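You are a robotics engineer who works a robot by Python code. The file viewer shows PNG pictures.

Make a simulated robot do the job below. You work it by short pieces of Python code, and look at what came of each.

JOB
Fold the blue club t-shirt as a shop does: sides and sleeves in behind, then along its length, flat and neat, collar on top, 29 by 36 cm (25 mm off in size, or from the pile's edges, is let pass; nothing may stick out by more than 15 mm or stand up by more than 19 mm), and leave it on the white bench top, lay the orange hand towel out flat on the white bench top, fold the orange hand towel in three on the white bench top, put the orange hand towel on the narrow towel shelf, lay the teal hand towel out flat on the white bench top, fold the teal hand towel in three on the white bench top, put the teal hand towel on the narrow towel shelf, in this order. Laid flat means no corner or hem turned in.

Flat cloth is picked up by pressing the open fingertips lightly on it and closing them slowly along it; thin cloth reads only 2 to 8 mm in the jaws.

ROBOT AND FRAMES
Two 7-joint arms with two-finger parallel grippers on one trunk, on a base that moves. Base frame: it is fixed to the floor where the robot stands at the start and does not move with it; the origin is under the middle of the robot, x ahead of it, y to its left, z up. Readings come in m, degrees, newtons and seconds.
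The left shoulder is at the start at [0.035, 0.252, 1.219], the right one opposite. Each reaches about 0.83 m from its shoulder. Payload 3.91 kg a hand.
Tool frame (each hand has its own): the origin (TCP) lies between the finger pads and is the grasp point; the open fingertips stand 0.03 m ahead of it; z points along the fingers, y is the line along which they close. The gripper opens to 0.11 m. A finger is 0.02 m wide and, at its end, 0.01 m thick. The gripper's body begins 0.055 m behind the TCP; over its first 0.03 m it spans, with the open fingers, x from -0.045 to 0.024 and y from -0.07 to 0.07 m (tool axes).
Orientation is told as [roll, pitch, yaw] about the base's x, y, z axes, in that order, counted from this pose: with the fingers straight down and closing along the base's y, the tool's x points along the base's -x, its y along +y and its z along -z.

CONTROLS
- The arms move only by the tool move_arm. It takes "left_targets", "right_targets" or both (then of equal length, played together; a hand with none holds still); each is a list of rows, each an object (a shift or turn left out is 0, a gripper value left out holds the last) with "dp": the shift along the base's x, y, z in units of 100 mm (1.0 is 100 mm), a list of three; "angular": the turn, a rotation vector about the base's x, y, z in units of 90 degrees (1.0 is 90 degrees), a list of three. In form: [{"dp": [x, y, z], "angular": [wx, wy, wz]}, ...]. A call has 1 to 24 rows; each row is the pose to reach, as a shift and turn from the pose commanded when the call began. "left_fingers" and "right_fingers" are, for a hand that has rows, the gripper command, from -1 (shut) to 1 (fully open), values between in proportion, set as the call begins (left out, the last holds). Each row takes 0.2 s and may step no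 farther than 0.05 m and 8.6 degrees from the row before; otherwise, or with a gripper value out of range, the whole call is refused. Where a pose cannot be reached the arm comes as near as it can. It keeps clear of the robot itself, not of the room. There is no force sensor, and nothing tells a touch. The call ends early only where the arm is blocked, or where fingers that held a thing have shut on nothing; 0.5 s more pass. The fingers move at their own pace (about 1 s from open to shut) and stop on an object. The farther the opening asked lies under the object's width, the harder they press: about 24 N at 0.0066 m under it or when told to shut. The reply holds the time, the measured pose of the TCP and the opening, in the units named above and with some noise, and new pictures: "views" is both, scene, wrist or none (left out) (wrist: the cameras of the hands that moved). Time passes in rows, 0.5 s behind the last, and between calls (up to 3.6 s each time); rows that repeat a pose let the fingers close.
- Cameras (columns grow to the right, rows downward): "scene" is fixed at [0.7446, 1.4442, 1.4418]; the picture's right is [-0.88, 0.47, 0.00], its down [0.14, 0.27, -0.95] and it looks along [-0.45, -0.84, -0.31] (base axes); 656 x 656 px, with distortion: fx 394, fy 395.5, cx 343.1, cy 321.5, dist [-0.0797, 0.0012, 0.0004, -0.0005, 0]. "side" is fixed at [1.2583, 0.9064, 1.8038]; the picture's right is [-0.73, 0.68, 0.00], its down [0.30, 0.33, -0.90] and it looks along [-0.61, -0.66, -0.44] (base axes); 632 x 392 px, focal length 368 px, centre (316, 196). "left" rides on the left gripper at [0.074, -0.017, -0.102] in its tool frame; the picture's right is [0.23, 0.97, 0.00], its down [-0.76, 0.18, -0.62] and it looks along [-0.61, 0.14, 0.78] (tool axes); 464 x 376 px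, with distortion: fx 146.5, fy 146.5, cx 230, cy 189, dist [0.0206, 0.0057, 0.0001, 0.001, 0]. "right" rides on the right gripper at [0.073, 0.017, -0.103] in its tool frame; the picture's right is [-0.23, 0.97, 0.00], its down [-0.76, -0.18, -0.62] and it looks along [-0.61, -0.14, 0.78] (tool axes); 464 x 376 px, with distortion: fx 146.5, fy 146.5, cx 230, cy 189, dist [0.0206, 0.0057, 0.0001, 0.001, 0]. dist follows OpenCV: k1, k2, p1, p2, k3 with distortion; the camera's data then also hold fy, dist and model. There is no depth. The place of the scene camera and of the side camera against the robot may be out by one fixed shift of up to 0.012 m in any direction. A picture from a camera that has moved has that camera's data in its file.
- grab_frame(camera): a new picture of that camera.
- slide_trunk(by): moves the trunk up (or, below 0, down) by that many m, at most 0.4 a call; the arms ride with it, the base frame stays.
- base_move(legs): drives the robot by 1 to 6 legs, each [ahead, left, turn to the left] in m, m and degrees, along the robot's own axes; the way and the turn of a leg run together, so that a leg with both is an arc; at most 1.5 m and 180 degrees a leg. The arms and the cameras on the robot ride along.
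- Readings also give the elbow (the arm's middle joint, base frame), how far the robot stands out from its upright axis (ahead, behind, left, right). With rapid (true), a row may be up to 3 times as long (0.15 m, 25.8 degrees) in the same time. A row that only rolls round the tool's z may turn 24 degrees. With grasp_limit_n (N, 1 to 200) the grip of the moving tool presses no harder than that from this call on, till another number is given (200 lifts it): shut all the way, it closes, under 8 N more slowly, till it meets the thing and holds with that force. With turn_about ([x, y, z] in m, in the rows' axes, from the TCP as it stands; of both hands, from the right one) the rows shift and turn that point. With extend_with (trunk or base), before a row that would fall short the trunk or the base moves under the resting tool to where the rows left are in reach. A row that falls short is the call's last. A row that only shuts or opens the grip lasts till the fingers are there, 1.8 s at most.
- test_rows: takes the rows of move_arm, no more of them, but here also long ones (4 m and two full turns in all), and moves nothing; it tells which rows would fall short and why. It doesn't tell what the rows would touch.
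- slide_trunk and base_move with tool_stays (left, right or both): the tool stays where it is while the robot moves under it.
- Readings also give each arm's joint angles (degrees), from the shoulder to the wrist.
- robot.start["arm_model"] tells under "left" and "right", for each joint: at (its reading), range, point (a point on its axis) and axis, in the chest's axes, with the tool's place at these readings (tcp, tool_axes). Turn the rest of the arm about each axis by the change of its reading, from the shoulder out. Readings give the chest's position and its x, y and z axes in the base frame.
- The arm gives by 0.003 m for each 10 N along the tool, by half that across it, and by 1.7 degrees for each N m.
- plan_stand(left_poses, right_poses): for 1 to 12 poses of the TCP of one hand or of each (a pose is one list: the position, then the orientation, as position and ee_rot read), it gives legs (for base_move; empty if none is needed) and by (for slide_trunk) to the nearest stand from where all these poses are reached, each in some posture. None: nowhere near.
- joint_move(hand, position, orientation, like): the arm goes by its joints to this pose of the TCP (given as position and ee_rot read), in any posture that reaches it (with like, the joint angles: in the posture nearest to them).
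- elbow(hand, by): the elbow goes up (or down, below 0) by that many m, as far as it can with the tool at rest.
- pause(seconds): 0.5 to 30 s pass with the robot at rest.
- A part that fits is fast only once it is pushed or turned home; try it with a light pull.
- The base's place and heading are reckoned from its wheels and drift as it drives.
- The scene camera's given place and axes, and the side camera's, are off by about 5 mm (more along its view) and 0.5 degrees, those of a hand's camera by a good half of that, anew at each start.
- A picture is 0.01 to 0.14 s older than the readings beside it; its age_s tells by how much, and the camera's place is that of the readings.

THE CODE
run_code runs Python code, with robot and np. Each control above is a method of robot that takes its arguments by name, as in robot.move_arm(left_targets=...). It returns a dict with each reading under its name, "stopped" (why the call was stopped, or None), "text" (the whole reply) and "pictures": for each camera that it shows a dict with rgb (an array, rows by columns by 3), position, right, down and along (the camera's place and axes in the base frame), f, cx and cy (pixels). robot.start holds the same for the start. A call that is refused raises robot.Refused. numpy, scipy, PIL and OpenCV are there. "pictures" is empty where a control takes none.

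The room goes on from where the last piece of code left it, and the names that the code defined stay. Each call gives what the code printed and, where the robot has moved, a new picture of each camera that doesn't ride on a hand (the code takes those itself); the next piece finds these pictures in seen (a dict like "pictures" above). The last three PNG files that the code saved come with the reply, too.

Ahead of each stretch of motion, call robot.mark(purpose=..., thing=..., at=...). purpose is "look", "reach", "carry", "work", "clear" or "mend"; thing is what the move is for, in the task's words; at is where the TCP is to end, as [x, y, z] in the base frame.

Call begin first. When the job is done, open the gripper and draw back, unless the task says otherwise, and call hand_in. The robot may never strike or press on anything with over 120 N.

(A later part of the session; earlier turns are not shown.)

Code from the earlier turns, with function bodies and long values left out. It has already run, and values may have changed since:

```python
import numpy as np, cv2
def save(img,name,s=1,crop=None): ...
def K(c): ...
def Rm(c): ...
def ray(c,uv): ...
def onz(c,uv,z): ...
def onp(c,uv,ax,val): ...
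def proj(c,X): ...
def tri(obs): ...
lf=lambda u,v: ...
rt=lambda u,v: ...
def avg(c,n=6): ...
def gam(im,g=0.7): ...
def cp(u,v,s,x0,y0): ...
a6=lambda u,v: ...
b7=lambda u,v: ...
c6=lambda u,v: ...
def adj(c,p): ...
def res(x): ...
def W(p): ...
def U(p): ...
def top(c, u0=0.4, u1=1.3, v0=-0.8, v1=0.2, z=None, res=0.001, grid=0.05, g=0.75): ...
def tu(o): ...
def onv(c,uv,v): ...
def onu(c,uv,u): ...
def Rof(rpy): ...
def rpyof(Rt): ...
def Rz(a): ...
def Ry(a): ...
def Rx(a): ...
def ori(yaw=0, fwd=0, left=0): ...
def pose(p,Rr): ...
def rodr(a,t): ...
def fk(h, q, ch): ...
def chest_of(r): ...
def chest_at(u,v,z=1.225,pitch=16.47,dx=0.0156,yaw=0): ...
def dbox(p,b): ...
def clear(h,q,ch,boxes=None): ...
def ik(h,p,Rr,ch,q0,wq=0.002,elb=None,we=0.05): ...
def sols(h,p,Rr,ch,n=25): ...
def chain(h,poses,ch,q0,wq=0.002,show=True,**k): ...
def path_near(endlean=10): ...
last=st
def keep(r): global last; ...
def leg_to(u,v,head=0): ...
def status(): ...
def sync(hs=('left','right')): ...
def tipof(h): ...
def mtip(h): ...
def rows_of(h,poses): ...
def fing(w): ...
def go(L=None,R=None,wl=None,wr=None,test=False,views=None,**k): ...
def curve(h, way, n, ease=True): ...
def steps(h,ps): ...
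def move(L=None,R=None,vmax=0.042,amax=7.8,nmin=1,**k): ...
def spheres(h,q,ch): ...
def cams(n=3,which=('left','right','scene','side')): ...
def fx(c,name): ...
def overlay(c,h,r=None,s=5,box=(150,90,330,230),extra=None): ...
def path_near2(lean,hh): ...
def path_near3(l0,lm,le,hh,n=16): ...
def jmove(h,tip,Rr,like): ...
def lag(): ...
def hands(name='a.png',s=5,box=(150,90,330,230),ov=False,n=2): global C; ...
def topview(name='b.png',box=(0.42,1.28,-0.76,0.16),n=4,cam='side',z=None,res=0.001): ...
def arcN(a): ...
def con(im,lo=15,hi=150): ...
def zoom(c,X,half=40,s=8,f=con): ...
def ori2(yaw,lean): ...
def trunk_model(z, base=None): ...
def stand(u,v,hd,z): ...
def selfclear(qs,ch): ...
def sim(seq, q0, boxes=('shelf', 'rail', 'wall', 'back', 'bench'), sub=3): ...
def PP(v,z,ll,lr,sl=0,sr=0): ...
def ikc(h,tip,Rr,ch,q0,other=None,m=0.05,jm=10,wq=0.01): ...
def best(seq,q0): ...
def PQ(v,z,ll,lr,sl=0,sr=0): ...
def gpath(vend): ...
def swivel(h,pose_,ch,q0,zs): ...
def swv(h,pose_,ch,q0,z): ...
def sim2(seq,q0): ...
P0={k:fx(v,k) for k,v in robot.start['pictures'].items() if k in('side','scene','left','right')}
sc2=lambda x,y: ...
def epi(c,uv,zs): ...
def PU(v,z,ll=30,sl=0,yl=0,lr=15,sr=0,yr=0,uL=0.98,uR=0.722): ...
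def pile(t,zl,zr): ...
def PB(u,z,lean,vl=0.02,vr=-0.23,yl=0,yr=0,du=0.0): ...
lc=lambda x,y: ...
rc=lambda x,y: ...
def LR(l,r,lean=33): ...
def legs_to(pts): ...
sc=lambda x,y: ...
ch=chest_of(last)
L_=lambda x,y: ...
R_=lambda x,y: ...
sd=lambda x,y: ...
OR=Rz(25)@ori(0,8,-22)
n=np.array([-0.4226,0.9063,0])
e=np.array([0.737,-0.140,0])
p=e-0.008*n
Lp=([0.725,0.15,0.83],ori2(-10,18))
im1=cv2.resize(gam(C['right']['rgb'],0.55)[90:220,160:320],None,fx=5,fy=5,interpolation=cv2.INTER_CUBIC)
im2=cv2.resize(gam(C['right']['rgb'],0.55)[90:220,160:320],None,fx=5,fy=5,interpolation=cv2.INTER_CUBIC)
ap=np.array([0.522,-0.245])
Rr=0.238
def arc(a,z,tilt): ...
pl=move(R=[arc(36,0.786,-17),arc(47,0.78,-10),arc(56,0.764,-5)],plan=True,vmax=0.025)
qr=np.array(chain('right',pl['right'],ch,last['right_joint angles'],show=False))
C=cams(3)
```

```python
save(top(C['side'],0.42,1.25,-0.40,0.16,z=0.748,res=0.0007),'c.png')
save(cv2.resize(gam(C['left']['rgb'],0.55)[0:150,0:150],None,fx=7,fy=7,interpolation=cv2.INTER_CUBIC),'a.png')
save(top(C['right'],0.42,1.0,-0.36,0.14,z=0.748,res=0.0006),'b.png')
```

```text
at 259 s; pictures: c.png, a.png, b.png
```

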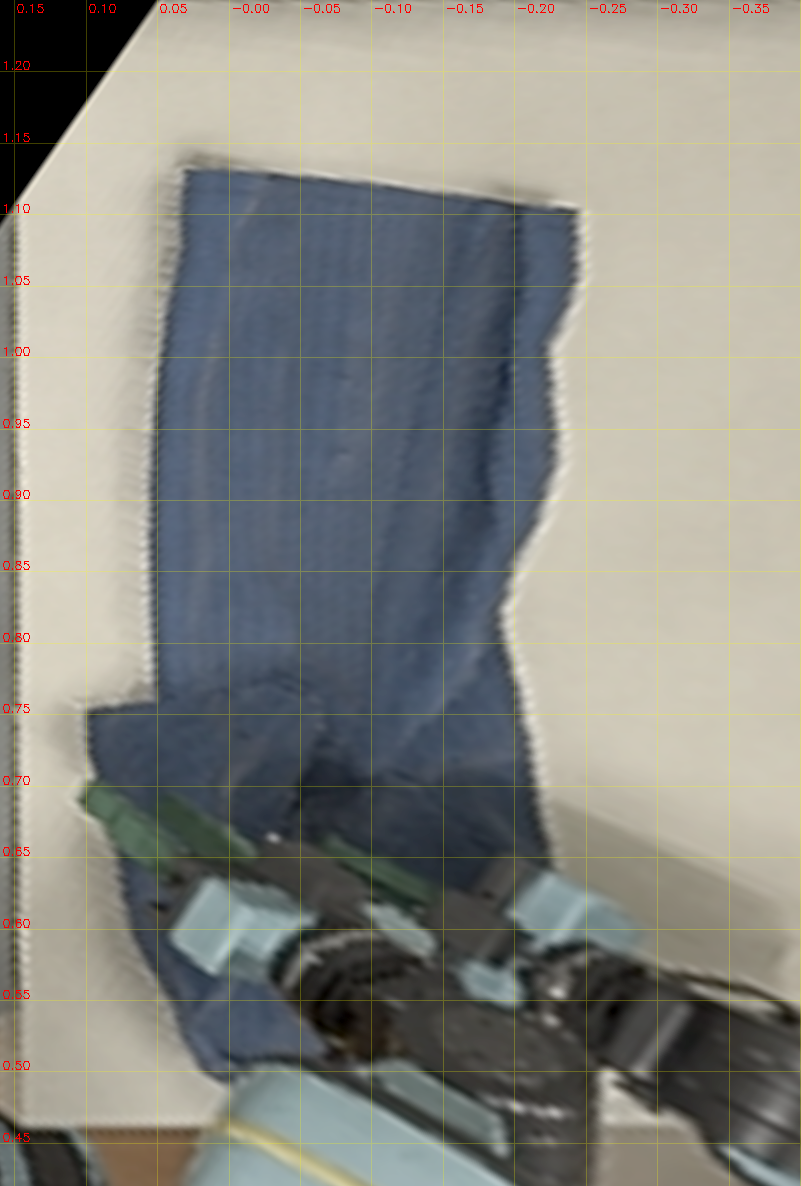

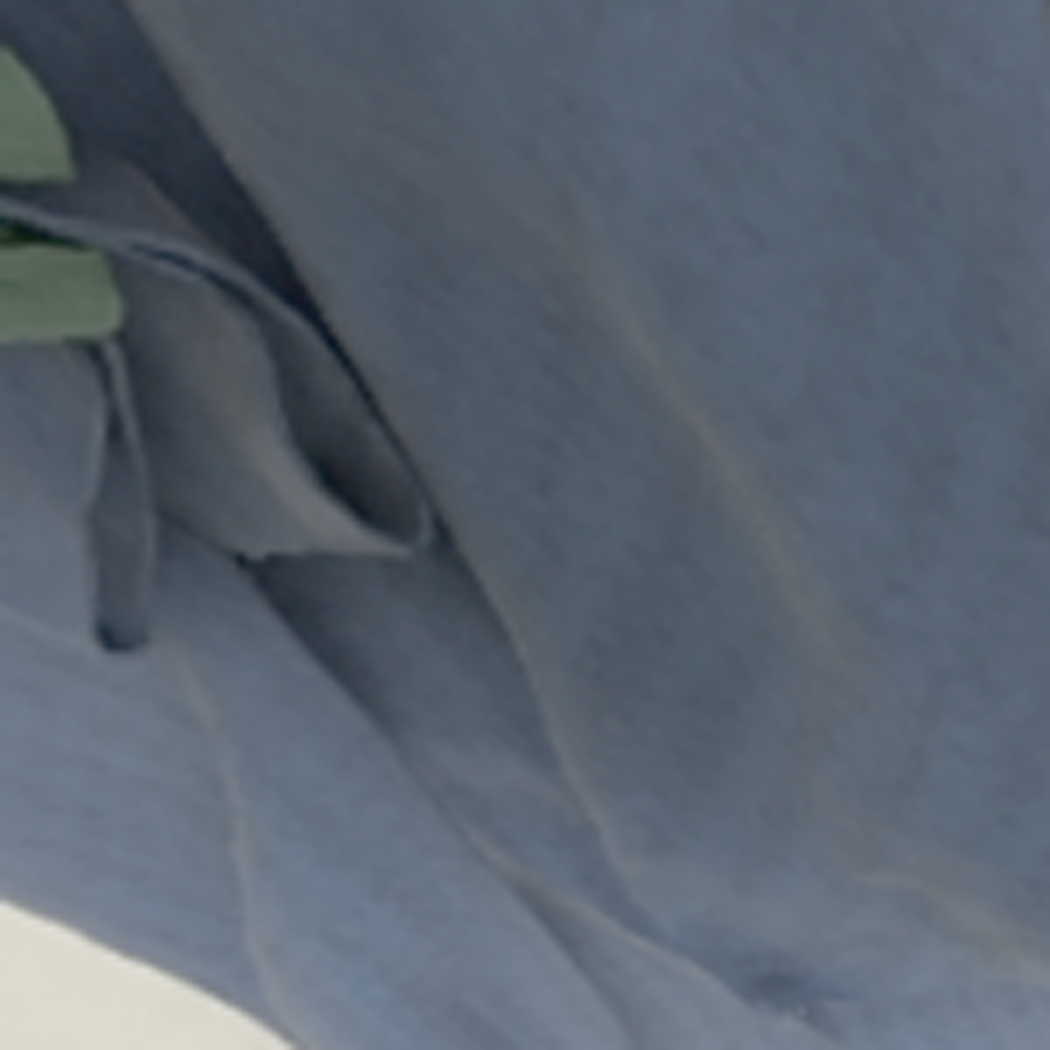

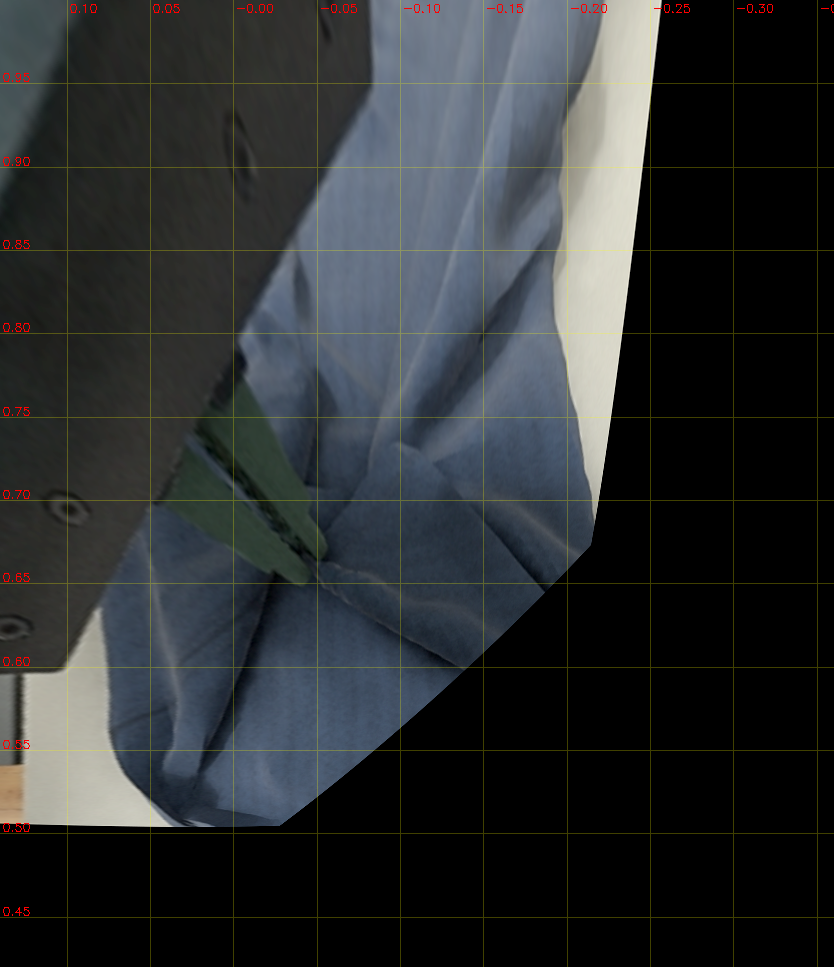

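```python
robot.mark(purpose='mend',thing='blue club t-shirt (put the right side fold back)',at=list(W([0.75,-0.27,0.87])))
WPs=[([0.685,-0.09,0.815],Rz(45)@ori(0,12,-5)),([0.73,-0.18,0.86],Rz(30)@ori(0,16,-5)),([0.755,-0.265,0.852],Rz(20)@ori(0,18,-5))]
pl=move(R=WPs,plan=True,vmax=0.03)
qr=np.array(chain('right',pl['right'],ch,last['right_joint angles'],show=False)); print(qr[:,5].round(),qr[-1].round(),clear('right',qr[-1],ch))
assert np.abs(qr[:,5]).max()<110
r=go(None,pl['right']); lag()
C=cams(3)
save(np.hstack([zoom(C['side'],[0.8,-0.15,0.76],half=80,s=5),zoom(C['scene'],[0.8,-0.15,0.76],half=80,s=5)]),'a.png')
save(np.hstack([gam(C['left']['rgb'],0.6),gam(C['right']['rgb'],0.6)]),'b.png',2)
save(top(C['side'],0.42,1.25,-0.40,0.16,z=0.748,res=0.0007),'c.png')
```

```text
[-94. -95. -96. -96. -97. -97. -97. -96. -95. -94. -93. -92.] [ 89.  35. -53.  91.  54. -92.  18.] {'shelf': 0.145, 'rail': 0.095, 'wall': 0.235, 'back': 0.468, 'bench': 0.175}
l cmd [0.725 0.15  0.83 ] meas [0.7248 0.15   0.8301] w 0.0400 | r cmd [ 0.755 -0.265  0.852] meas [ 0.7546 -0.2644  0.8517] w 0.0048
crop 130 215 5
crop 62 288 5
at 263 s; pictures: scene, side, a.png, b.png, c.png
```

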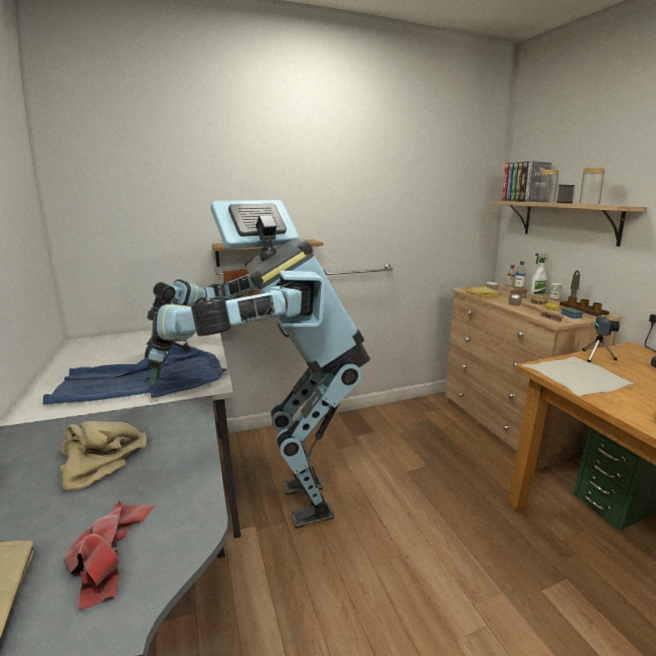

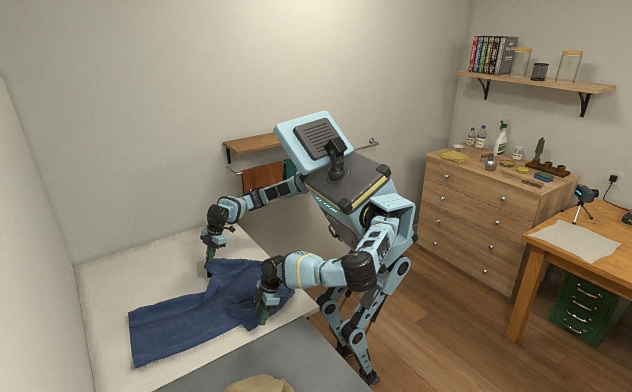

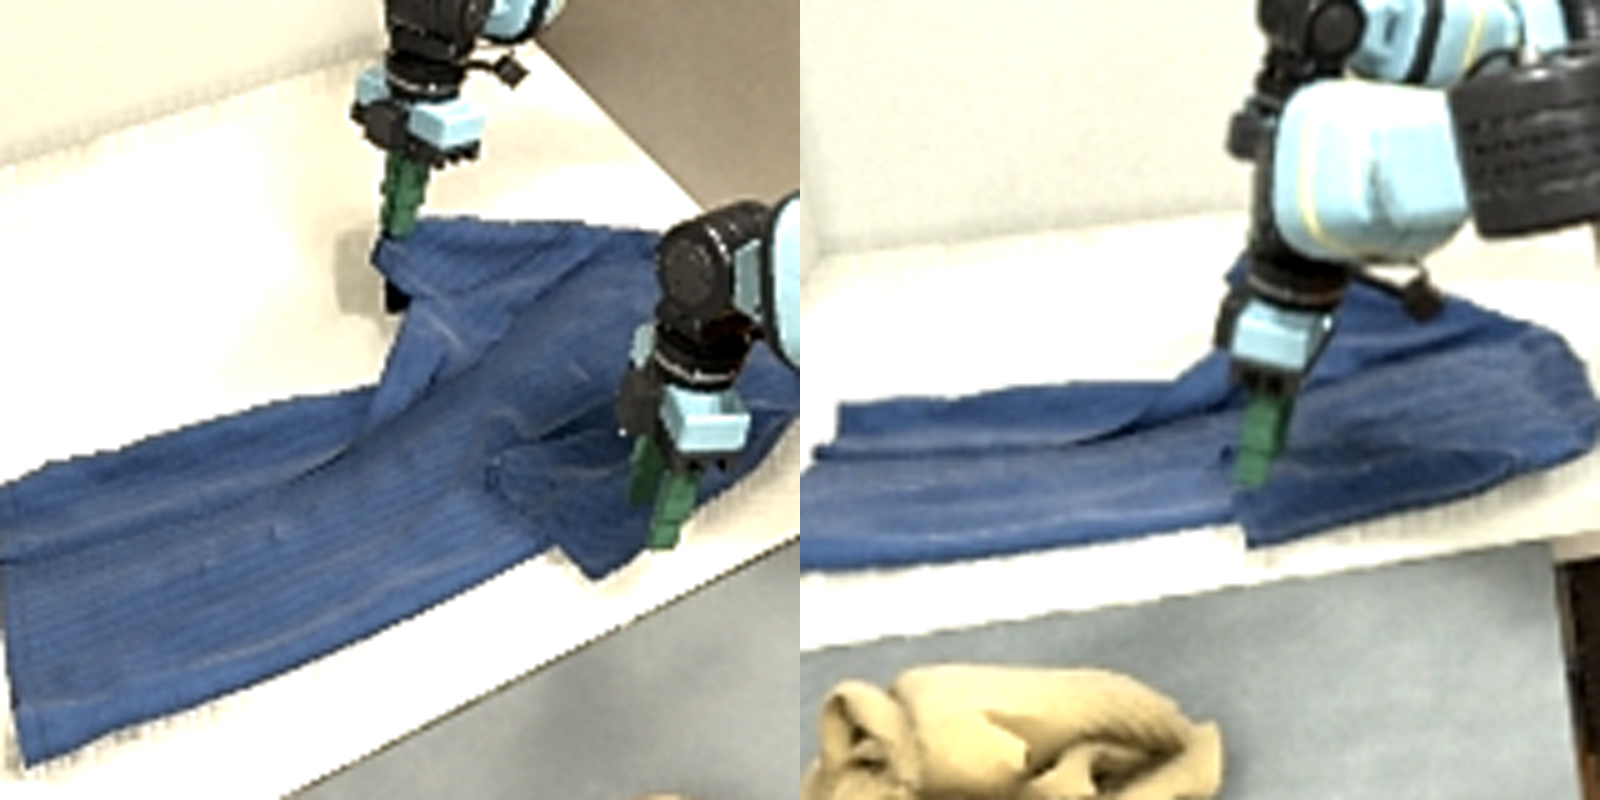

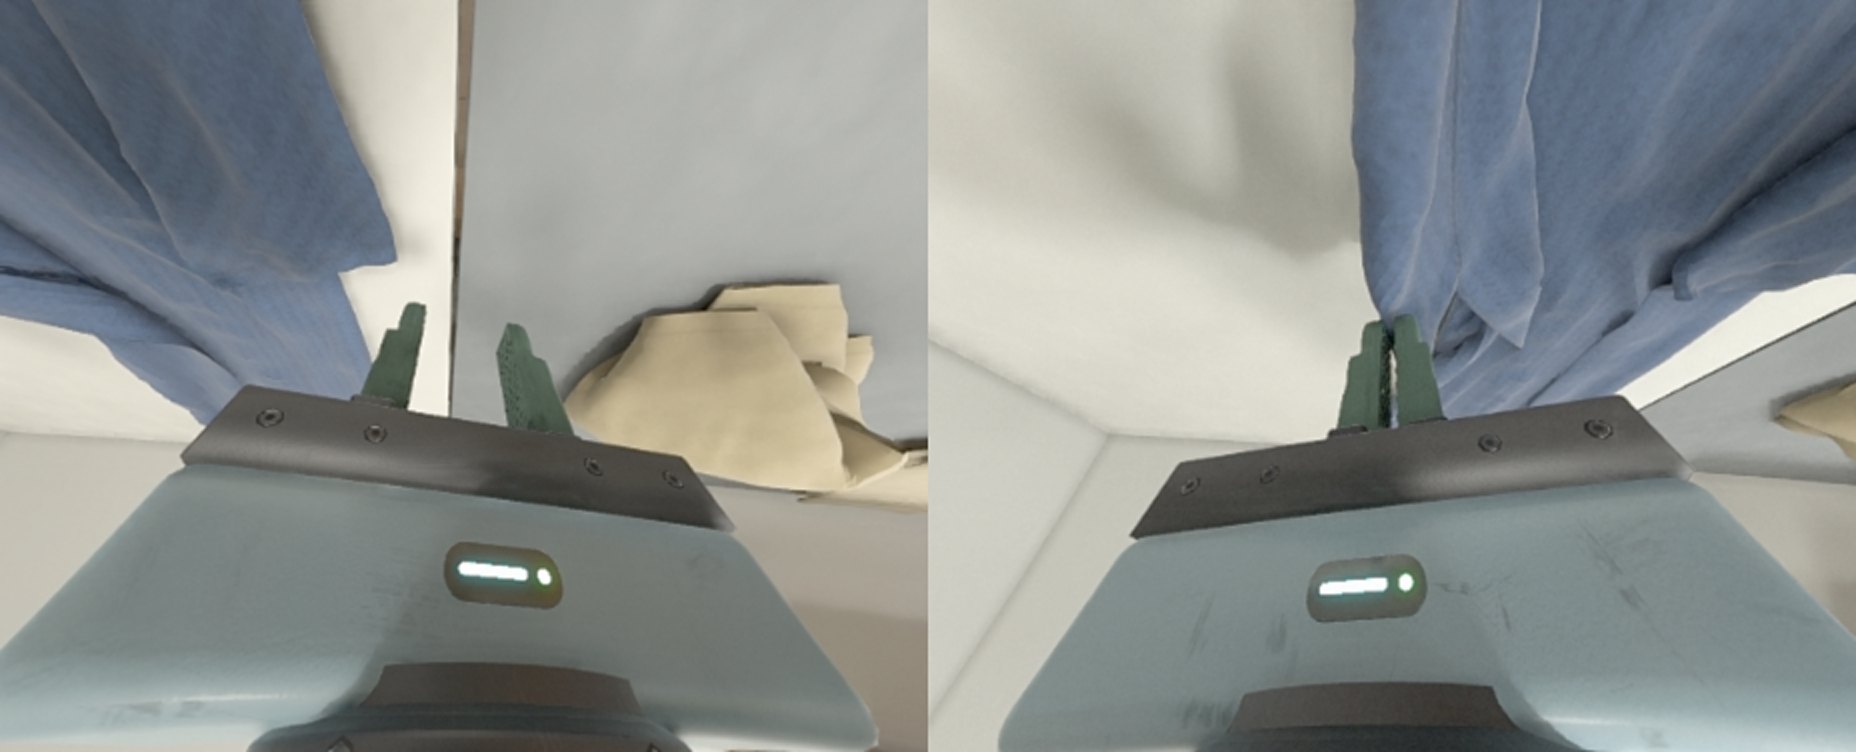

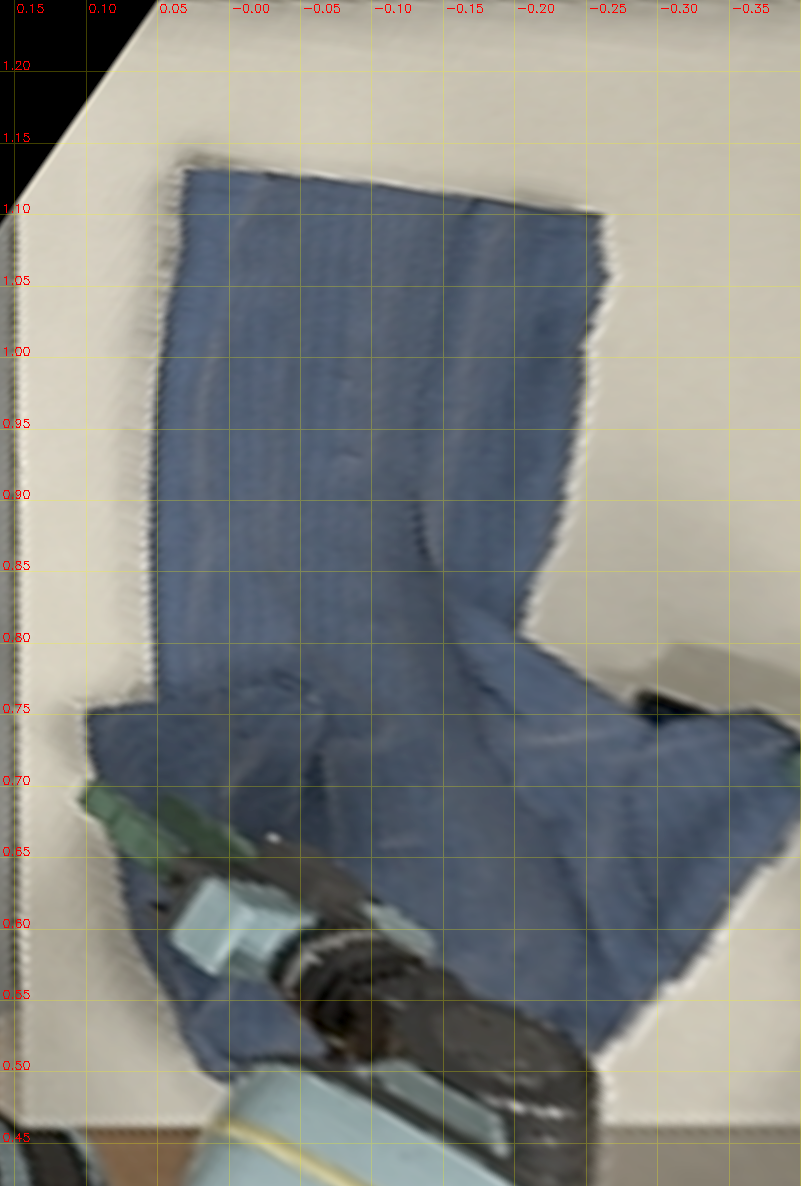

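```python
status()
import inspect
C=cams(3)
print(C.keys())
```

```text
t 261.8 base [ 0.1407 -0.0018] -3.6 chest [ 0.1951 -0.0022  1.1181] pitch 29.1
left tip [0.7248 0.15   0.8301] rpy [  0.2 -18.1 -10.1] w 0.04 [ 124.   40. -109.  104. -106.   65. -117.] elb [0.51 0.42 1.12] ('back', 0.504)
right tip [ 0.7546 -0.2644  0.8517] rpy [ -5.4 -18.   21.8] w 0.0048 [ 89.  35. -53.  91.  54. -92.  18.] elb [ 0.44 -0.44  0.98] ('rail', 0.095)
dict_keys(['left', 'right', 'scene', 'side'])
at 263 s; pictures: none, as the robot has not moved
```

```python
from PIL import Image
im=np.hstack([C['left']['rgb'],C['right']['rgb']])
save(gam(im),'a.png',2)
topview('b.png',box=(0.42,1.25,-0.45,0.2))
save(zoom(C['side'],W([0.75,-0.1,0.76]),70,7),'c.png')
```

```text
crop 152 212 7
at 263 s; pictures: a.png, b.png, c.png
```

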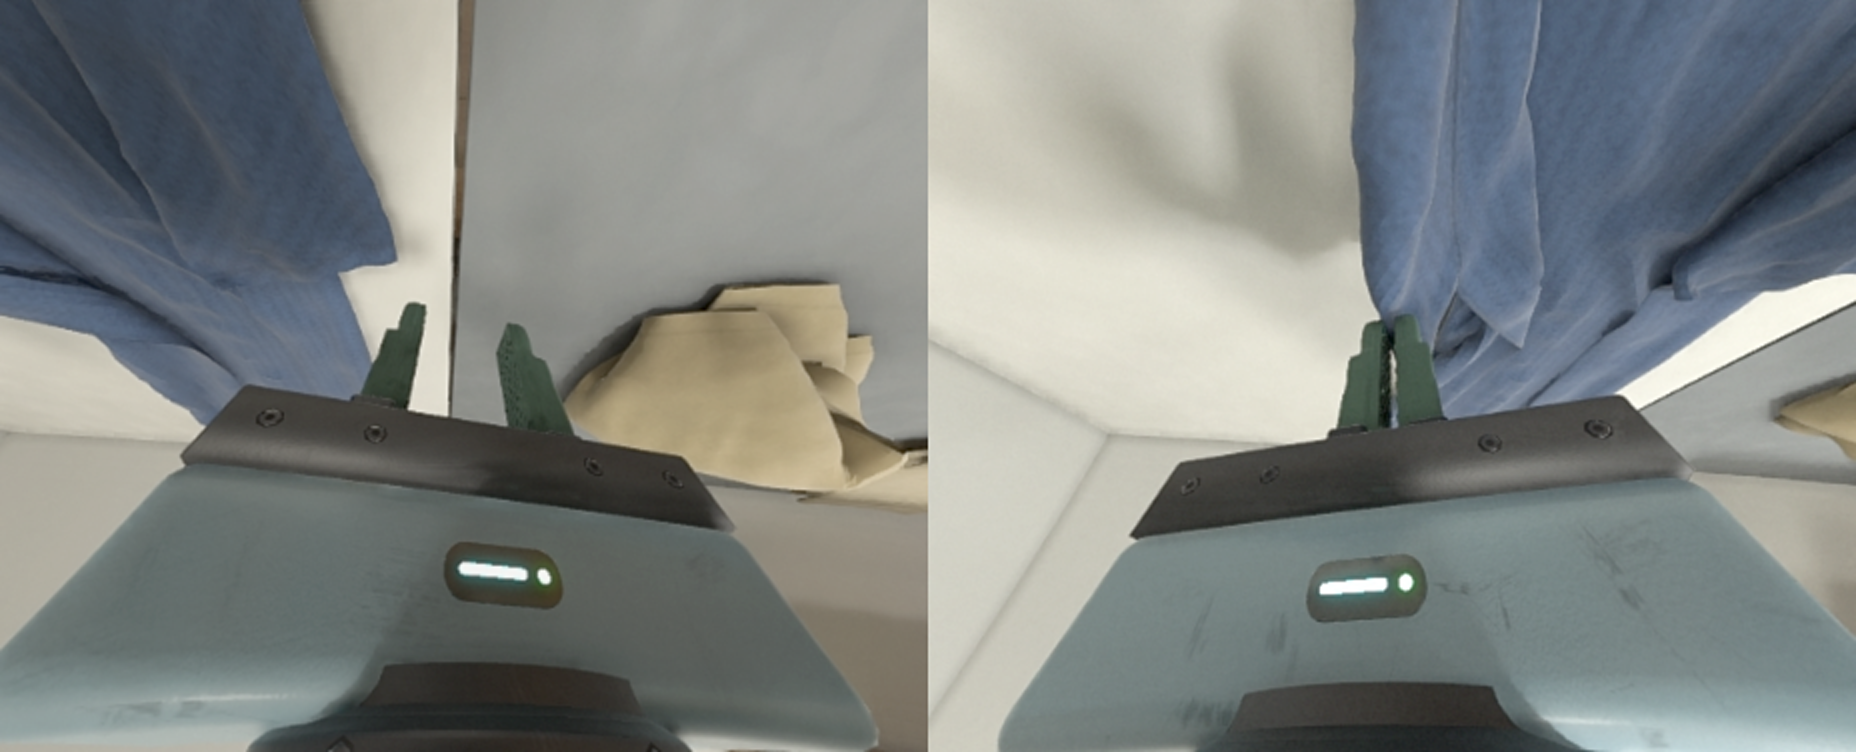

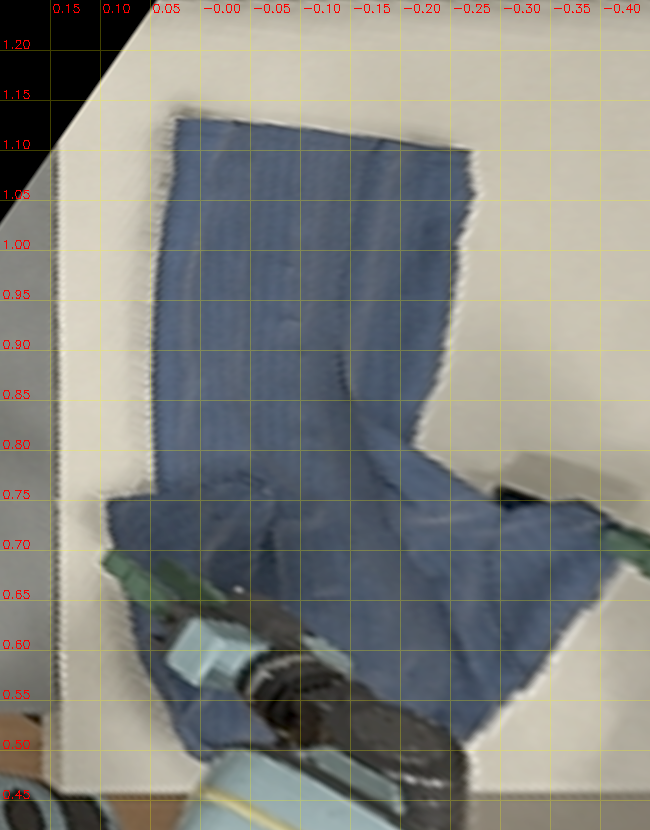

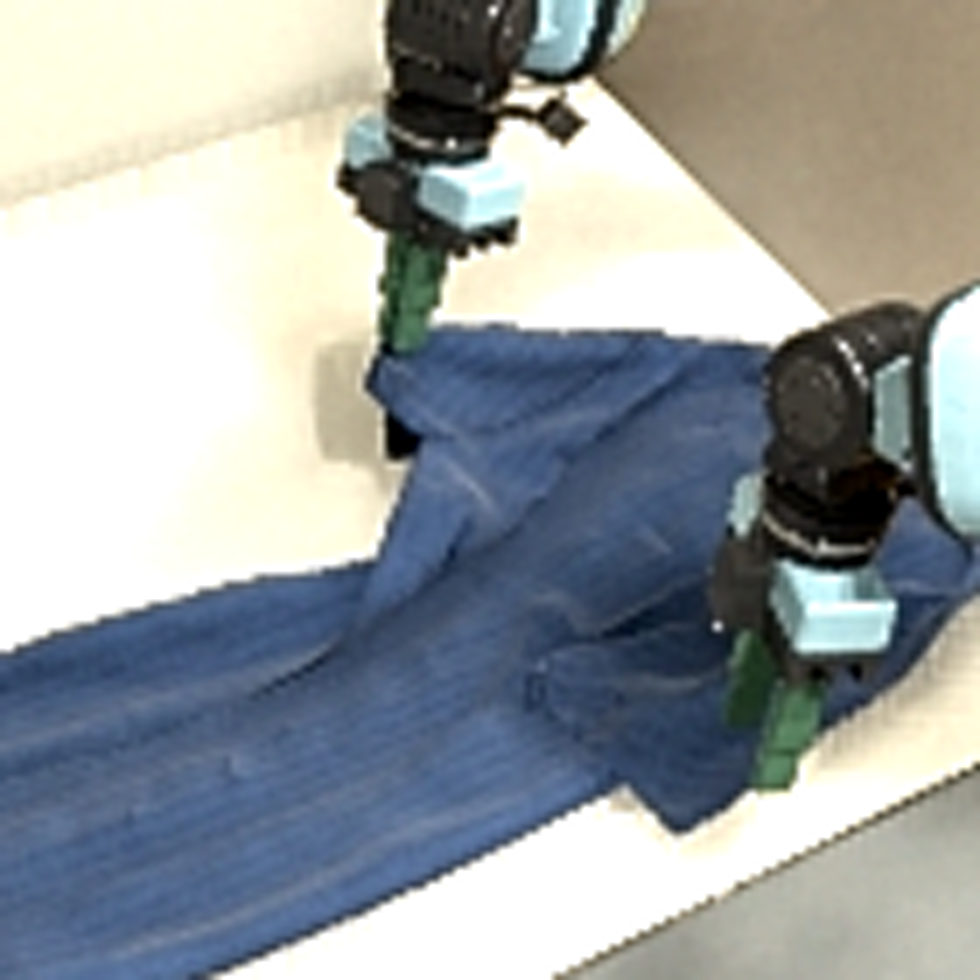

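```python
print(P0.keys())
save(top(fx(P0['side'],'side'),0.42,1.25,-0.75,0.15,res=0.001),'a.png')
C=cams(6)
save(con(C['right']['rgb'][0:230,170:420]),'b.png',5)
save(np.hstack([zoom(C['side'],[0.70,-0.22,0.80],45,10),zoom(C['scene'],[0.70,-0.22,0.80],45,10)]),'c.png')
```

```text
dict_keys(['scene', 'right', 'left', 'side'])
crop 181 225 10
crop 122 305 10
at 263 s; pictures: a.png, b.png, c.png
```

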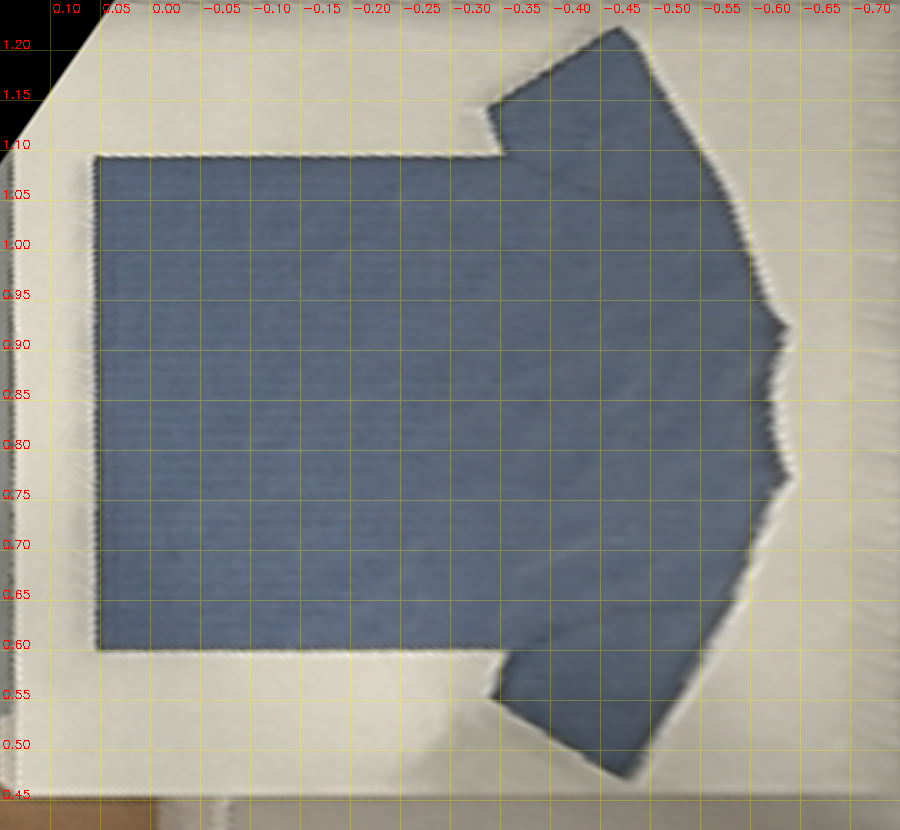

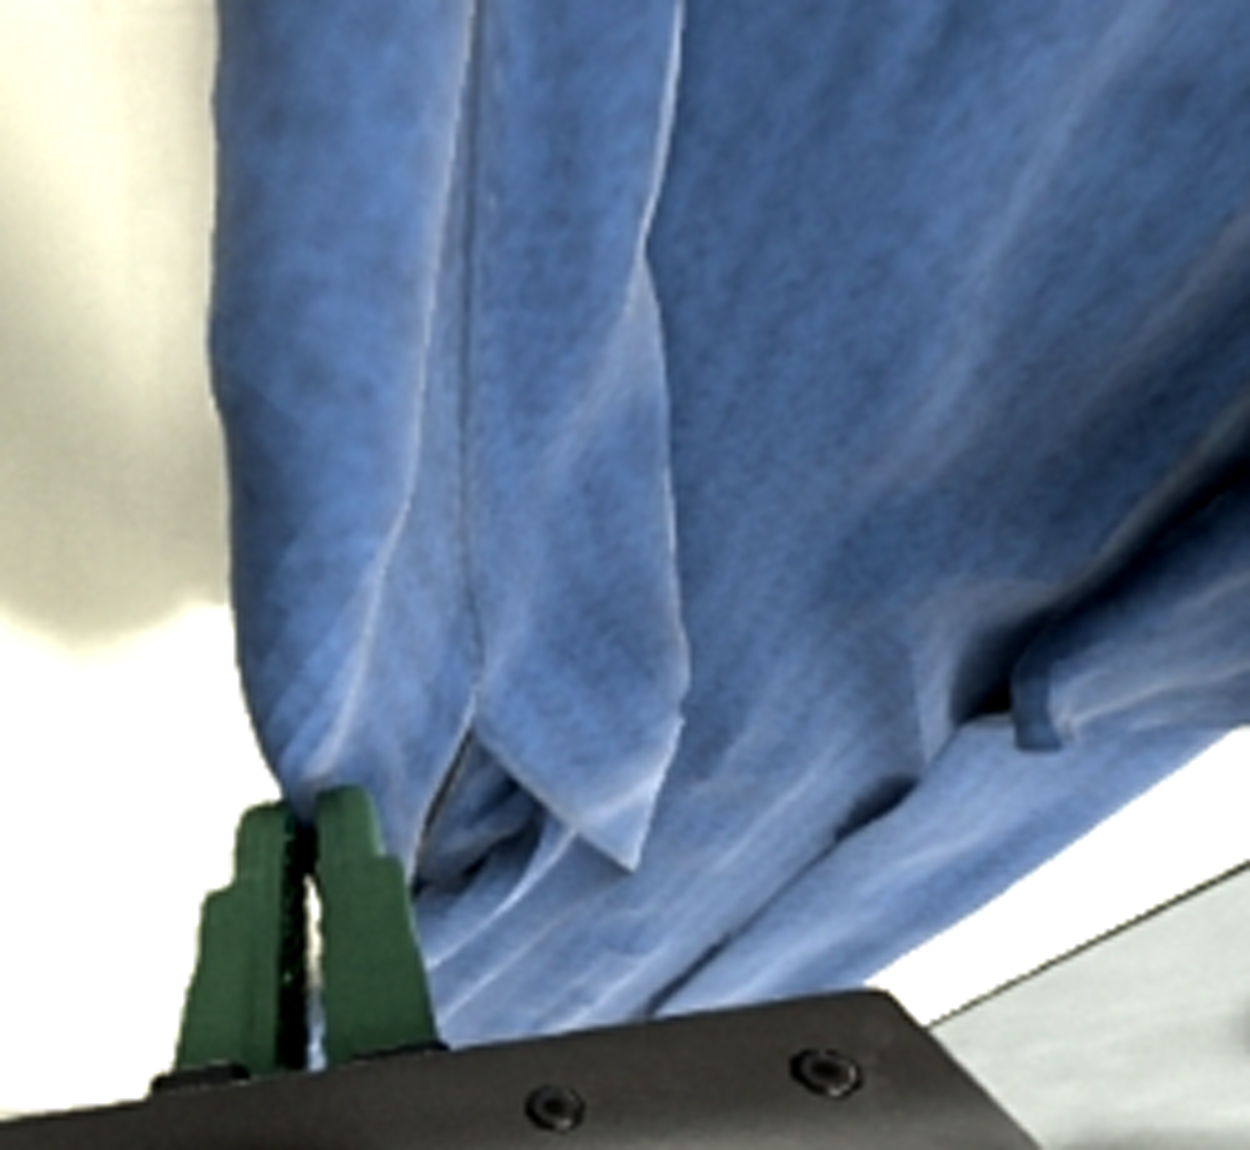

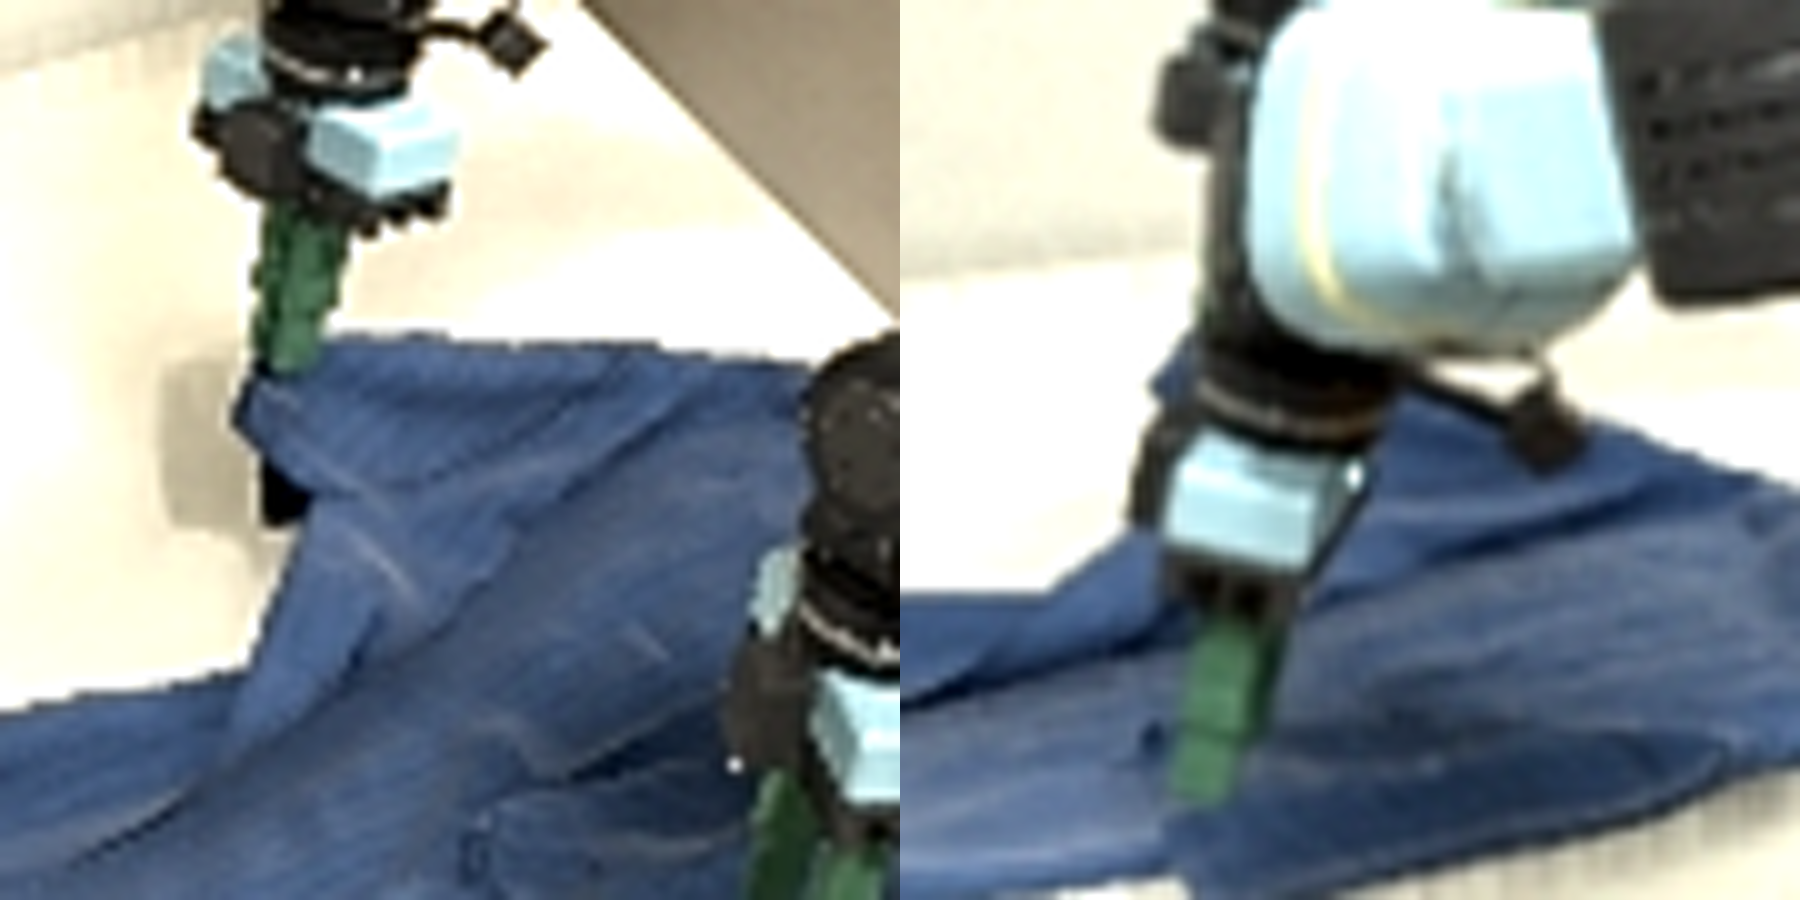

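```python
hp=(170+635/5-0.4,870/5-0.4)
for name,sp in [('410,610',(410,610)),('240,420',(240,420)),('380,605',(380,605)),('315,495',(315,495)),('370,600',(360,660))]:
    try:
        print(name, tu([(C['right'],hp),(C['side'],cp(sp[0],sp[1],10,181,225))]))
    except Exception as e: print(e)
# ray of the corner drawn in side picture
c=C['right']
for z in (0.75,0.77,0.79,0.81,0.83,0.85):
    p=onz(c,hp,z) if True else None
    print(z,U(np.ravel(p)).round(3),((proj(C['side'],np.ravel(p))[0]-[181,225]+0.5)*10).round(0),((proj(C['scene'],np.ravel(p))[0]-[122,305]+0.5)*10).round(0),proj(C['left'],np.ravel(p))[0].round(0))
```

```text
410,610 (array([ 0.774 , -0.1533,  0.8081]), [0.0268, 0.0268])
240,420 (array([ 0.7755, -0.2024,  0.856 ]), [0.0196, 0.0196])
380,605 (array([ 0.7797, -0.1558,  0.8092]), [0.0207, 0.0207])
315,495 (array([ 0.7729, -0.1832,  0.8367]), [0.0002, 0.0002])
370,600 (array([ 0.7947, -0.1445,  0.7958]), [0.0209, 0.0209])
0.75 [ 0.871 -0.111  0.75 ] [170. 856.] [ 24. 725.] [108. 174.]
0.77 [ 0.849 -0.128  0.77 ] [205. 770.] [ 80. 657.] [ 86. 174.]
0.79 [ 0.826 -0.144  0.79 ] [238. 686.] [135. 589.] [ 57. 173.]
0.81 [ 0.803 -0.161  0.81 ] [271. 603.] [190. 523.] [ 19. 173.]
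0.83 [ 0.781 -0.178  0.83 ] [304. 522.] [244. 457.] [-35. 172.]
0.85 [ 0.758 -0.194  0.85 ] [335. 443.] [298. 393.] [-124.  170.]
at 263 s; pictures: none, as the robot has not moved
```

```python
save(con(C['left']['rgb'][60:240,0:220]),'a.png',6)
save(zoom(C['side'],[0.72,-0.2,0.80],35,16),'b.png')
save(con(C['right']['rgb'][0:230,200:464]),'c.png',5)
```

```text
crop 188 239 16
at 263 s; pictures: a.png, b.png, c.png
```

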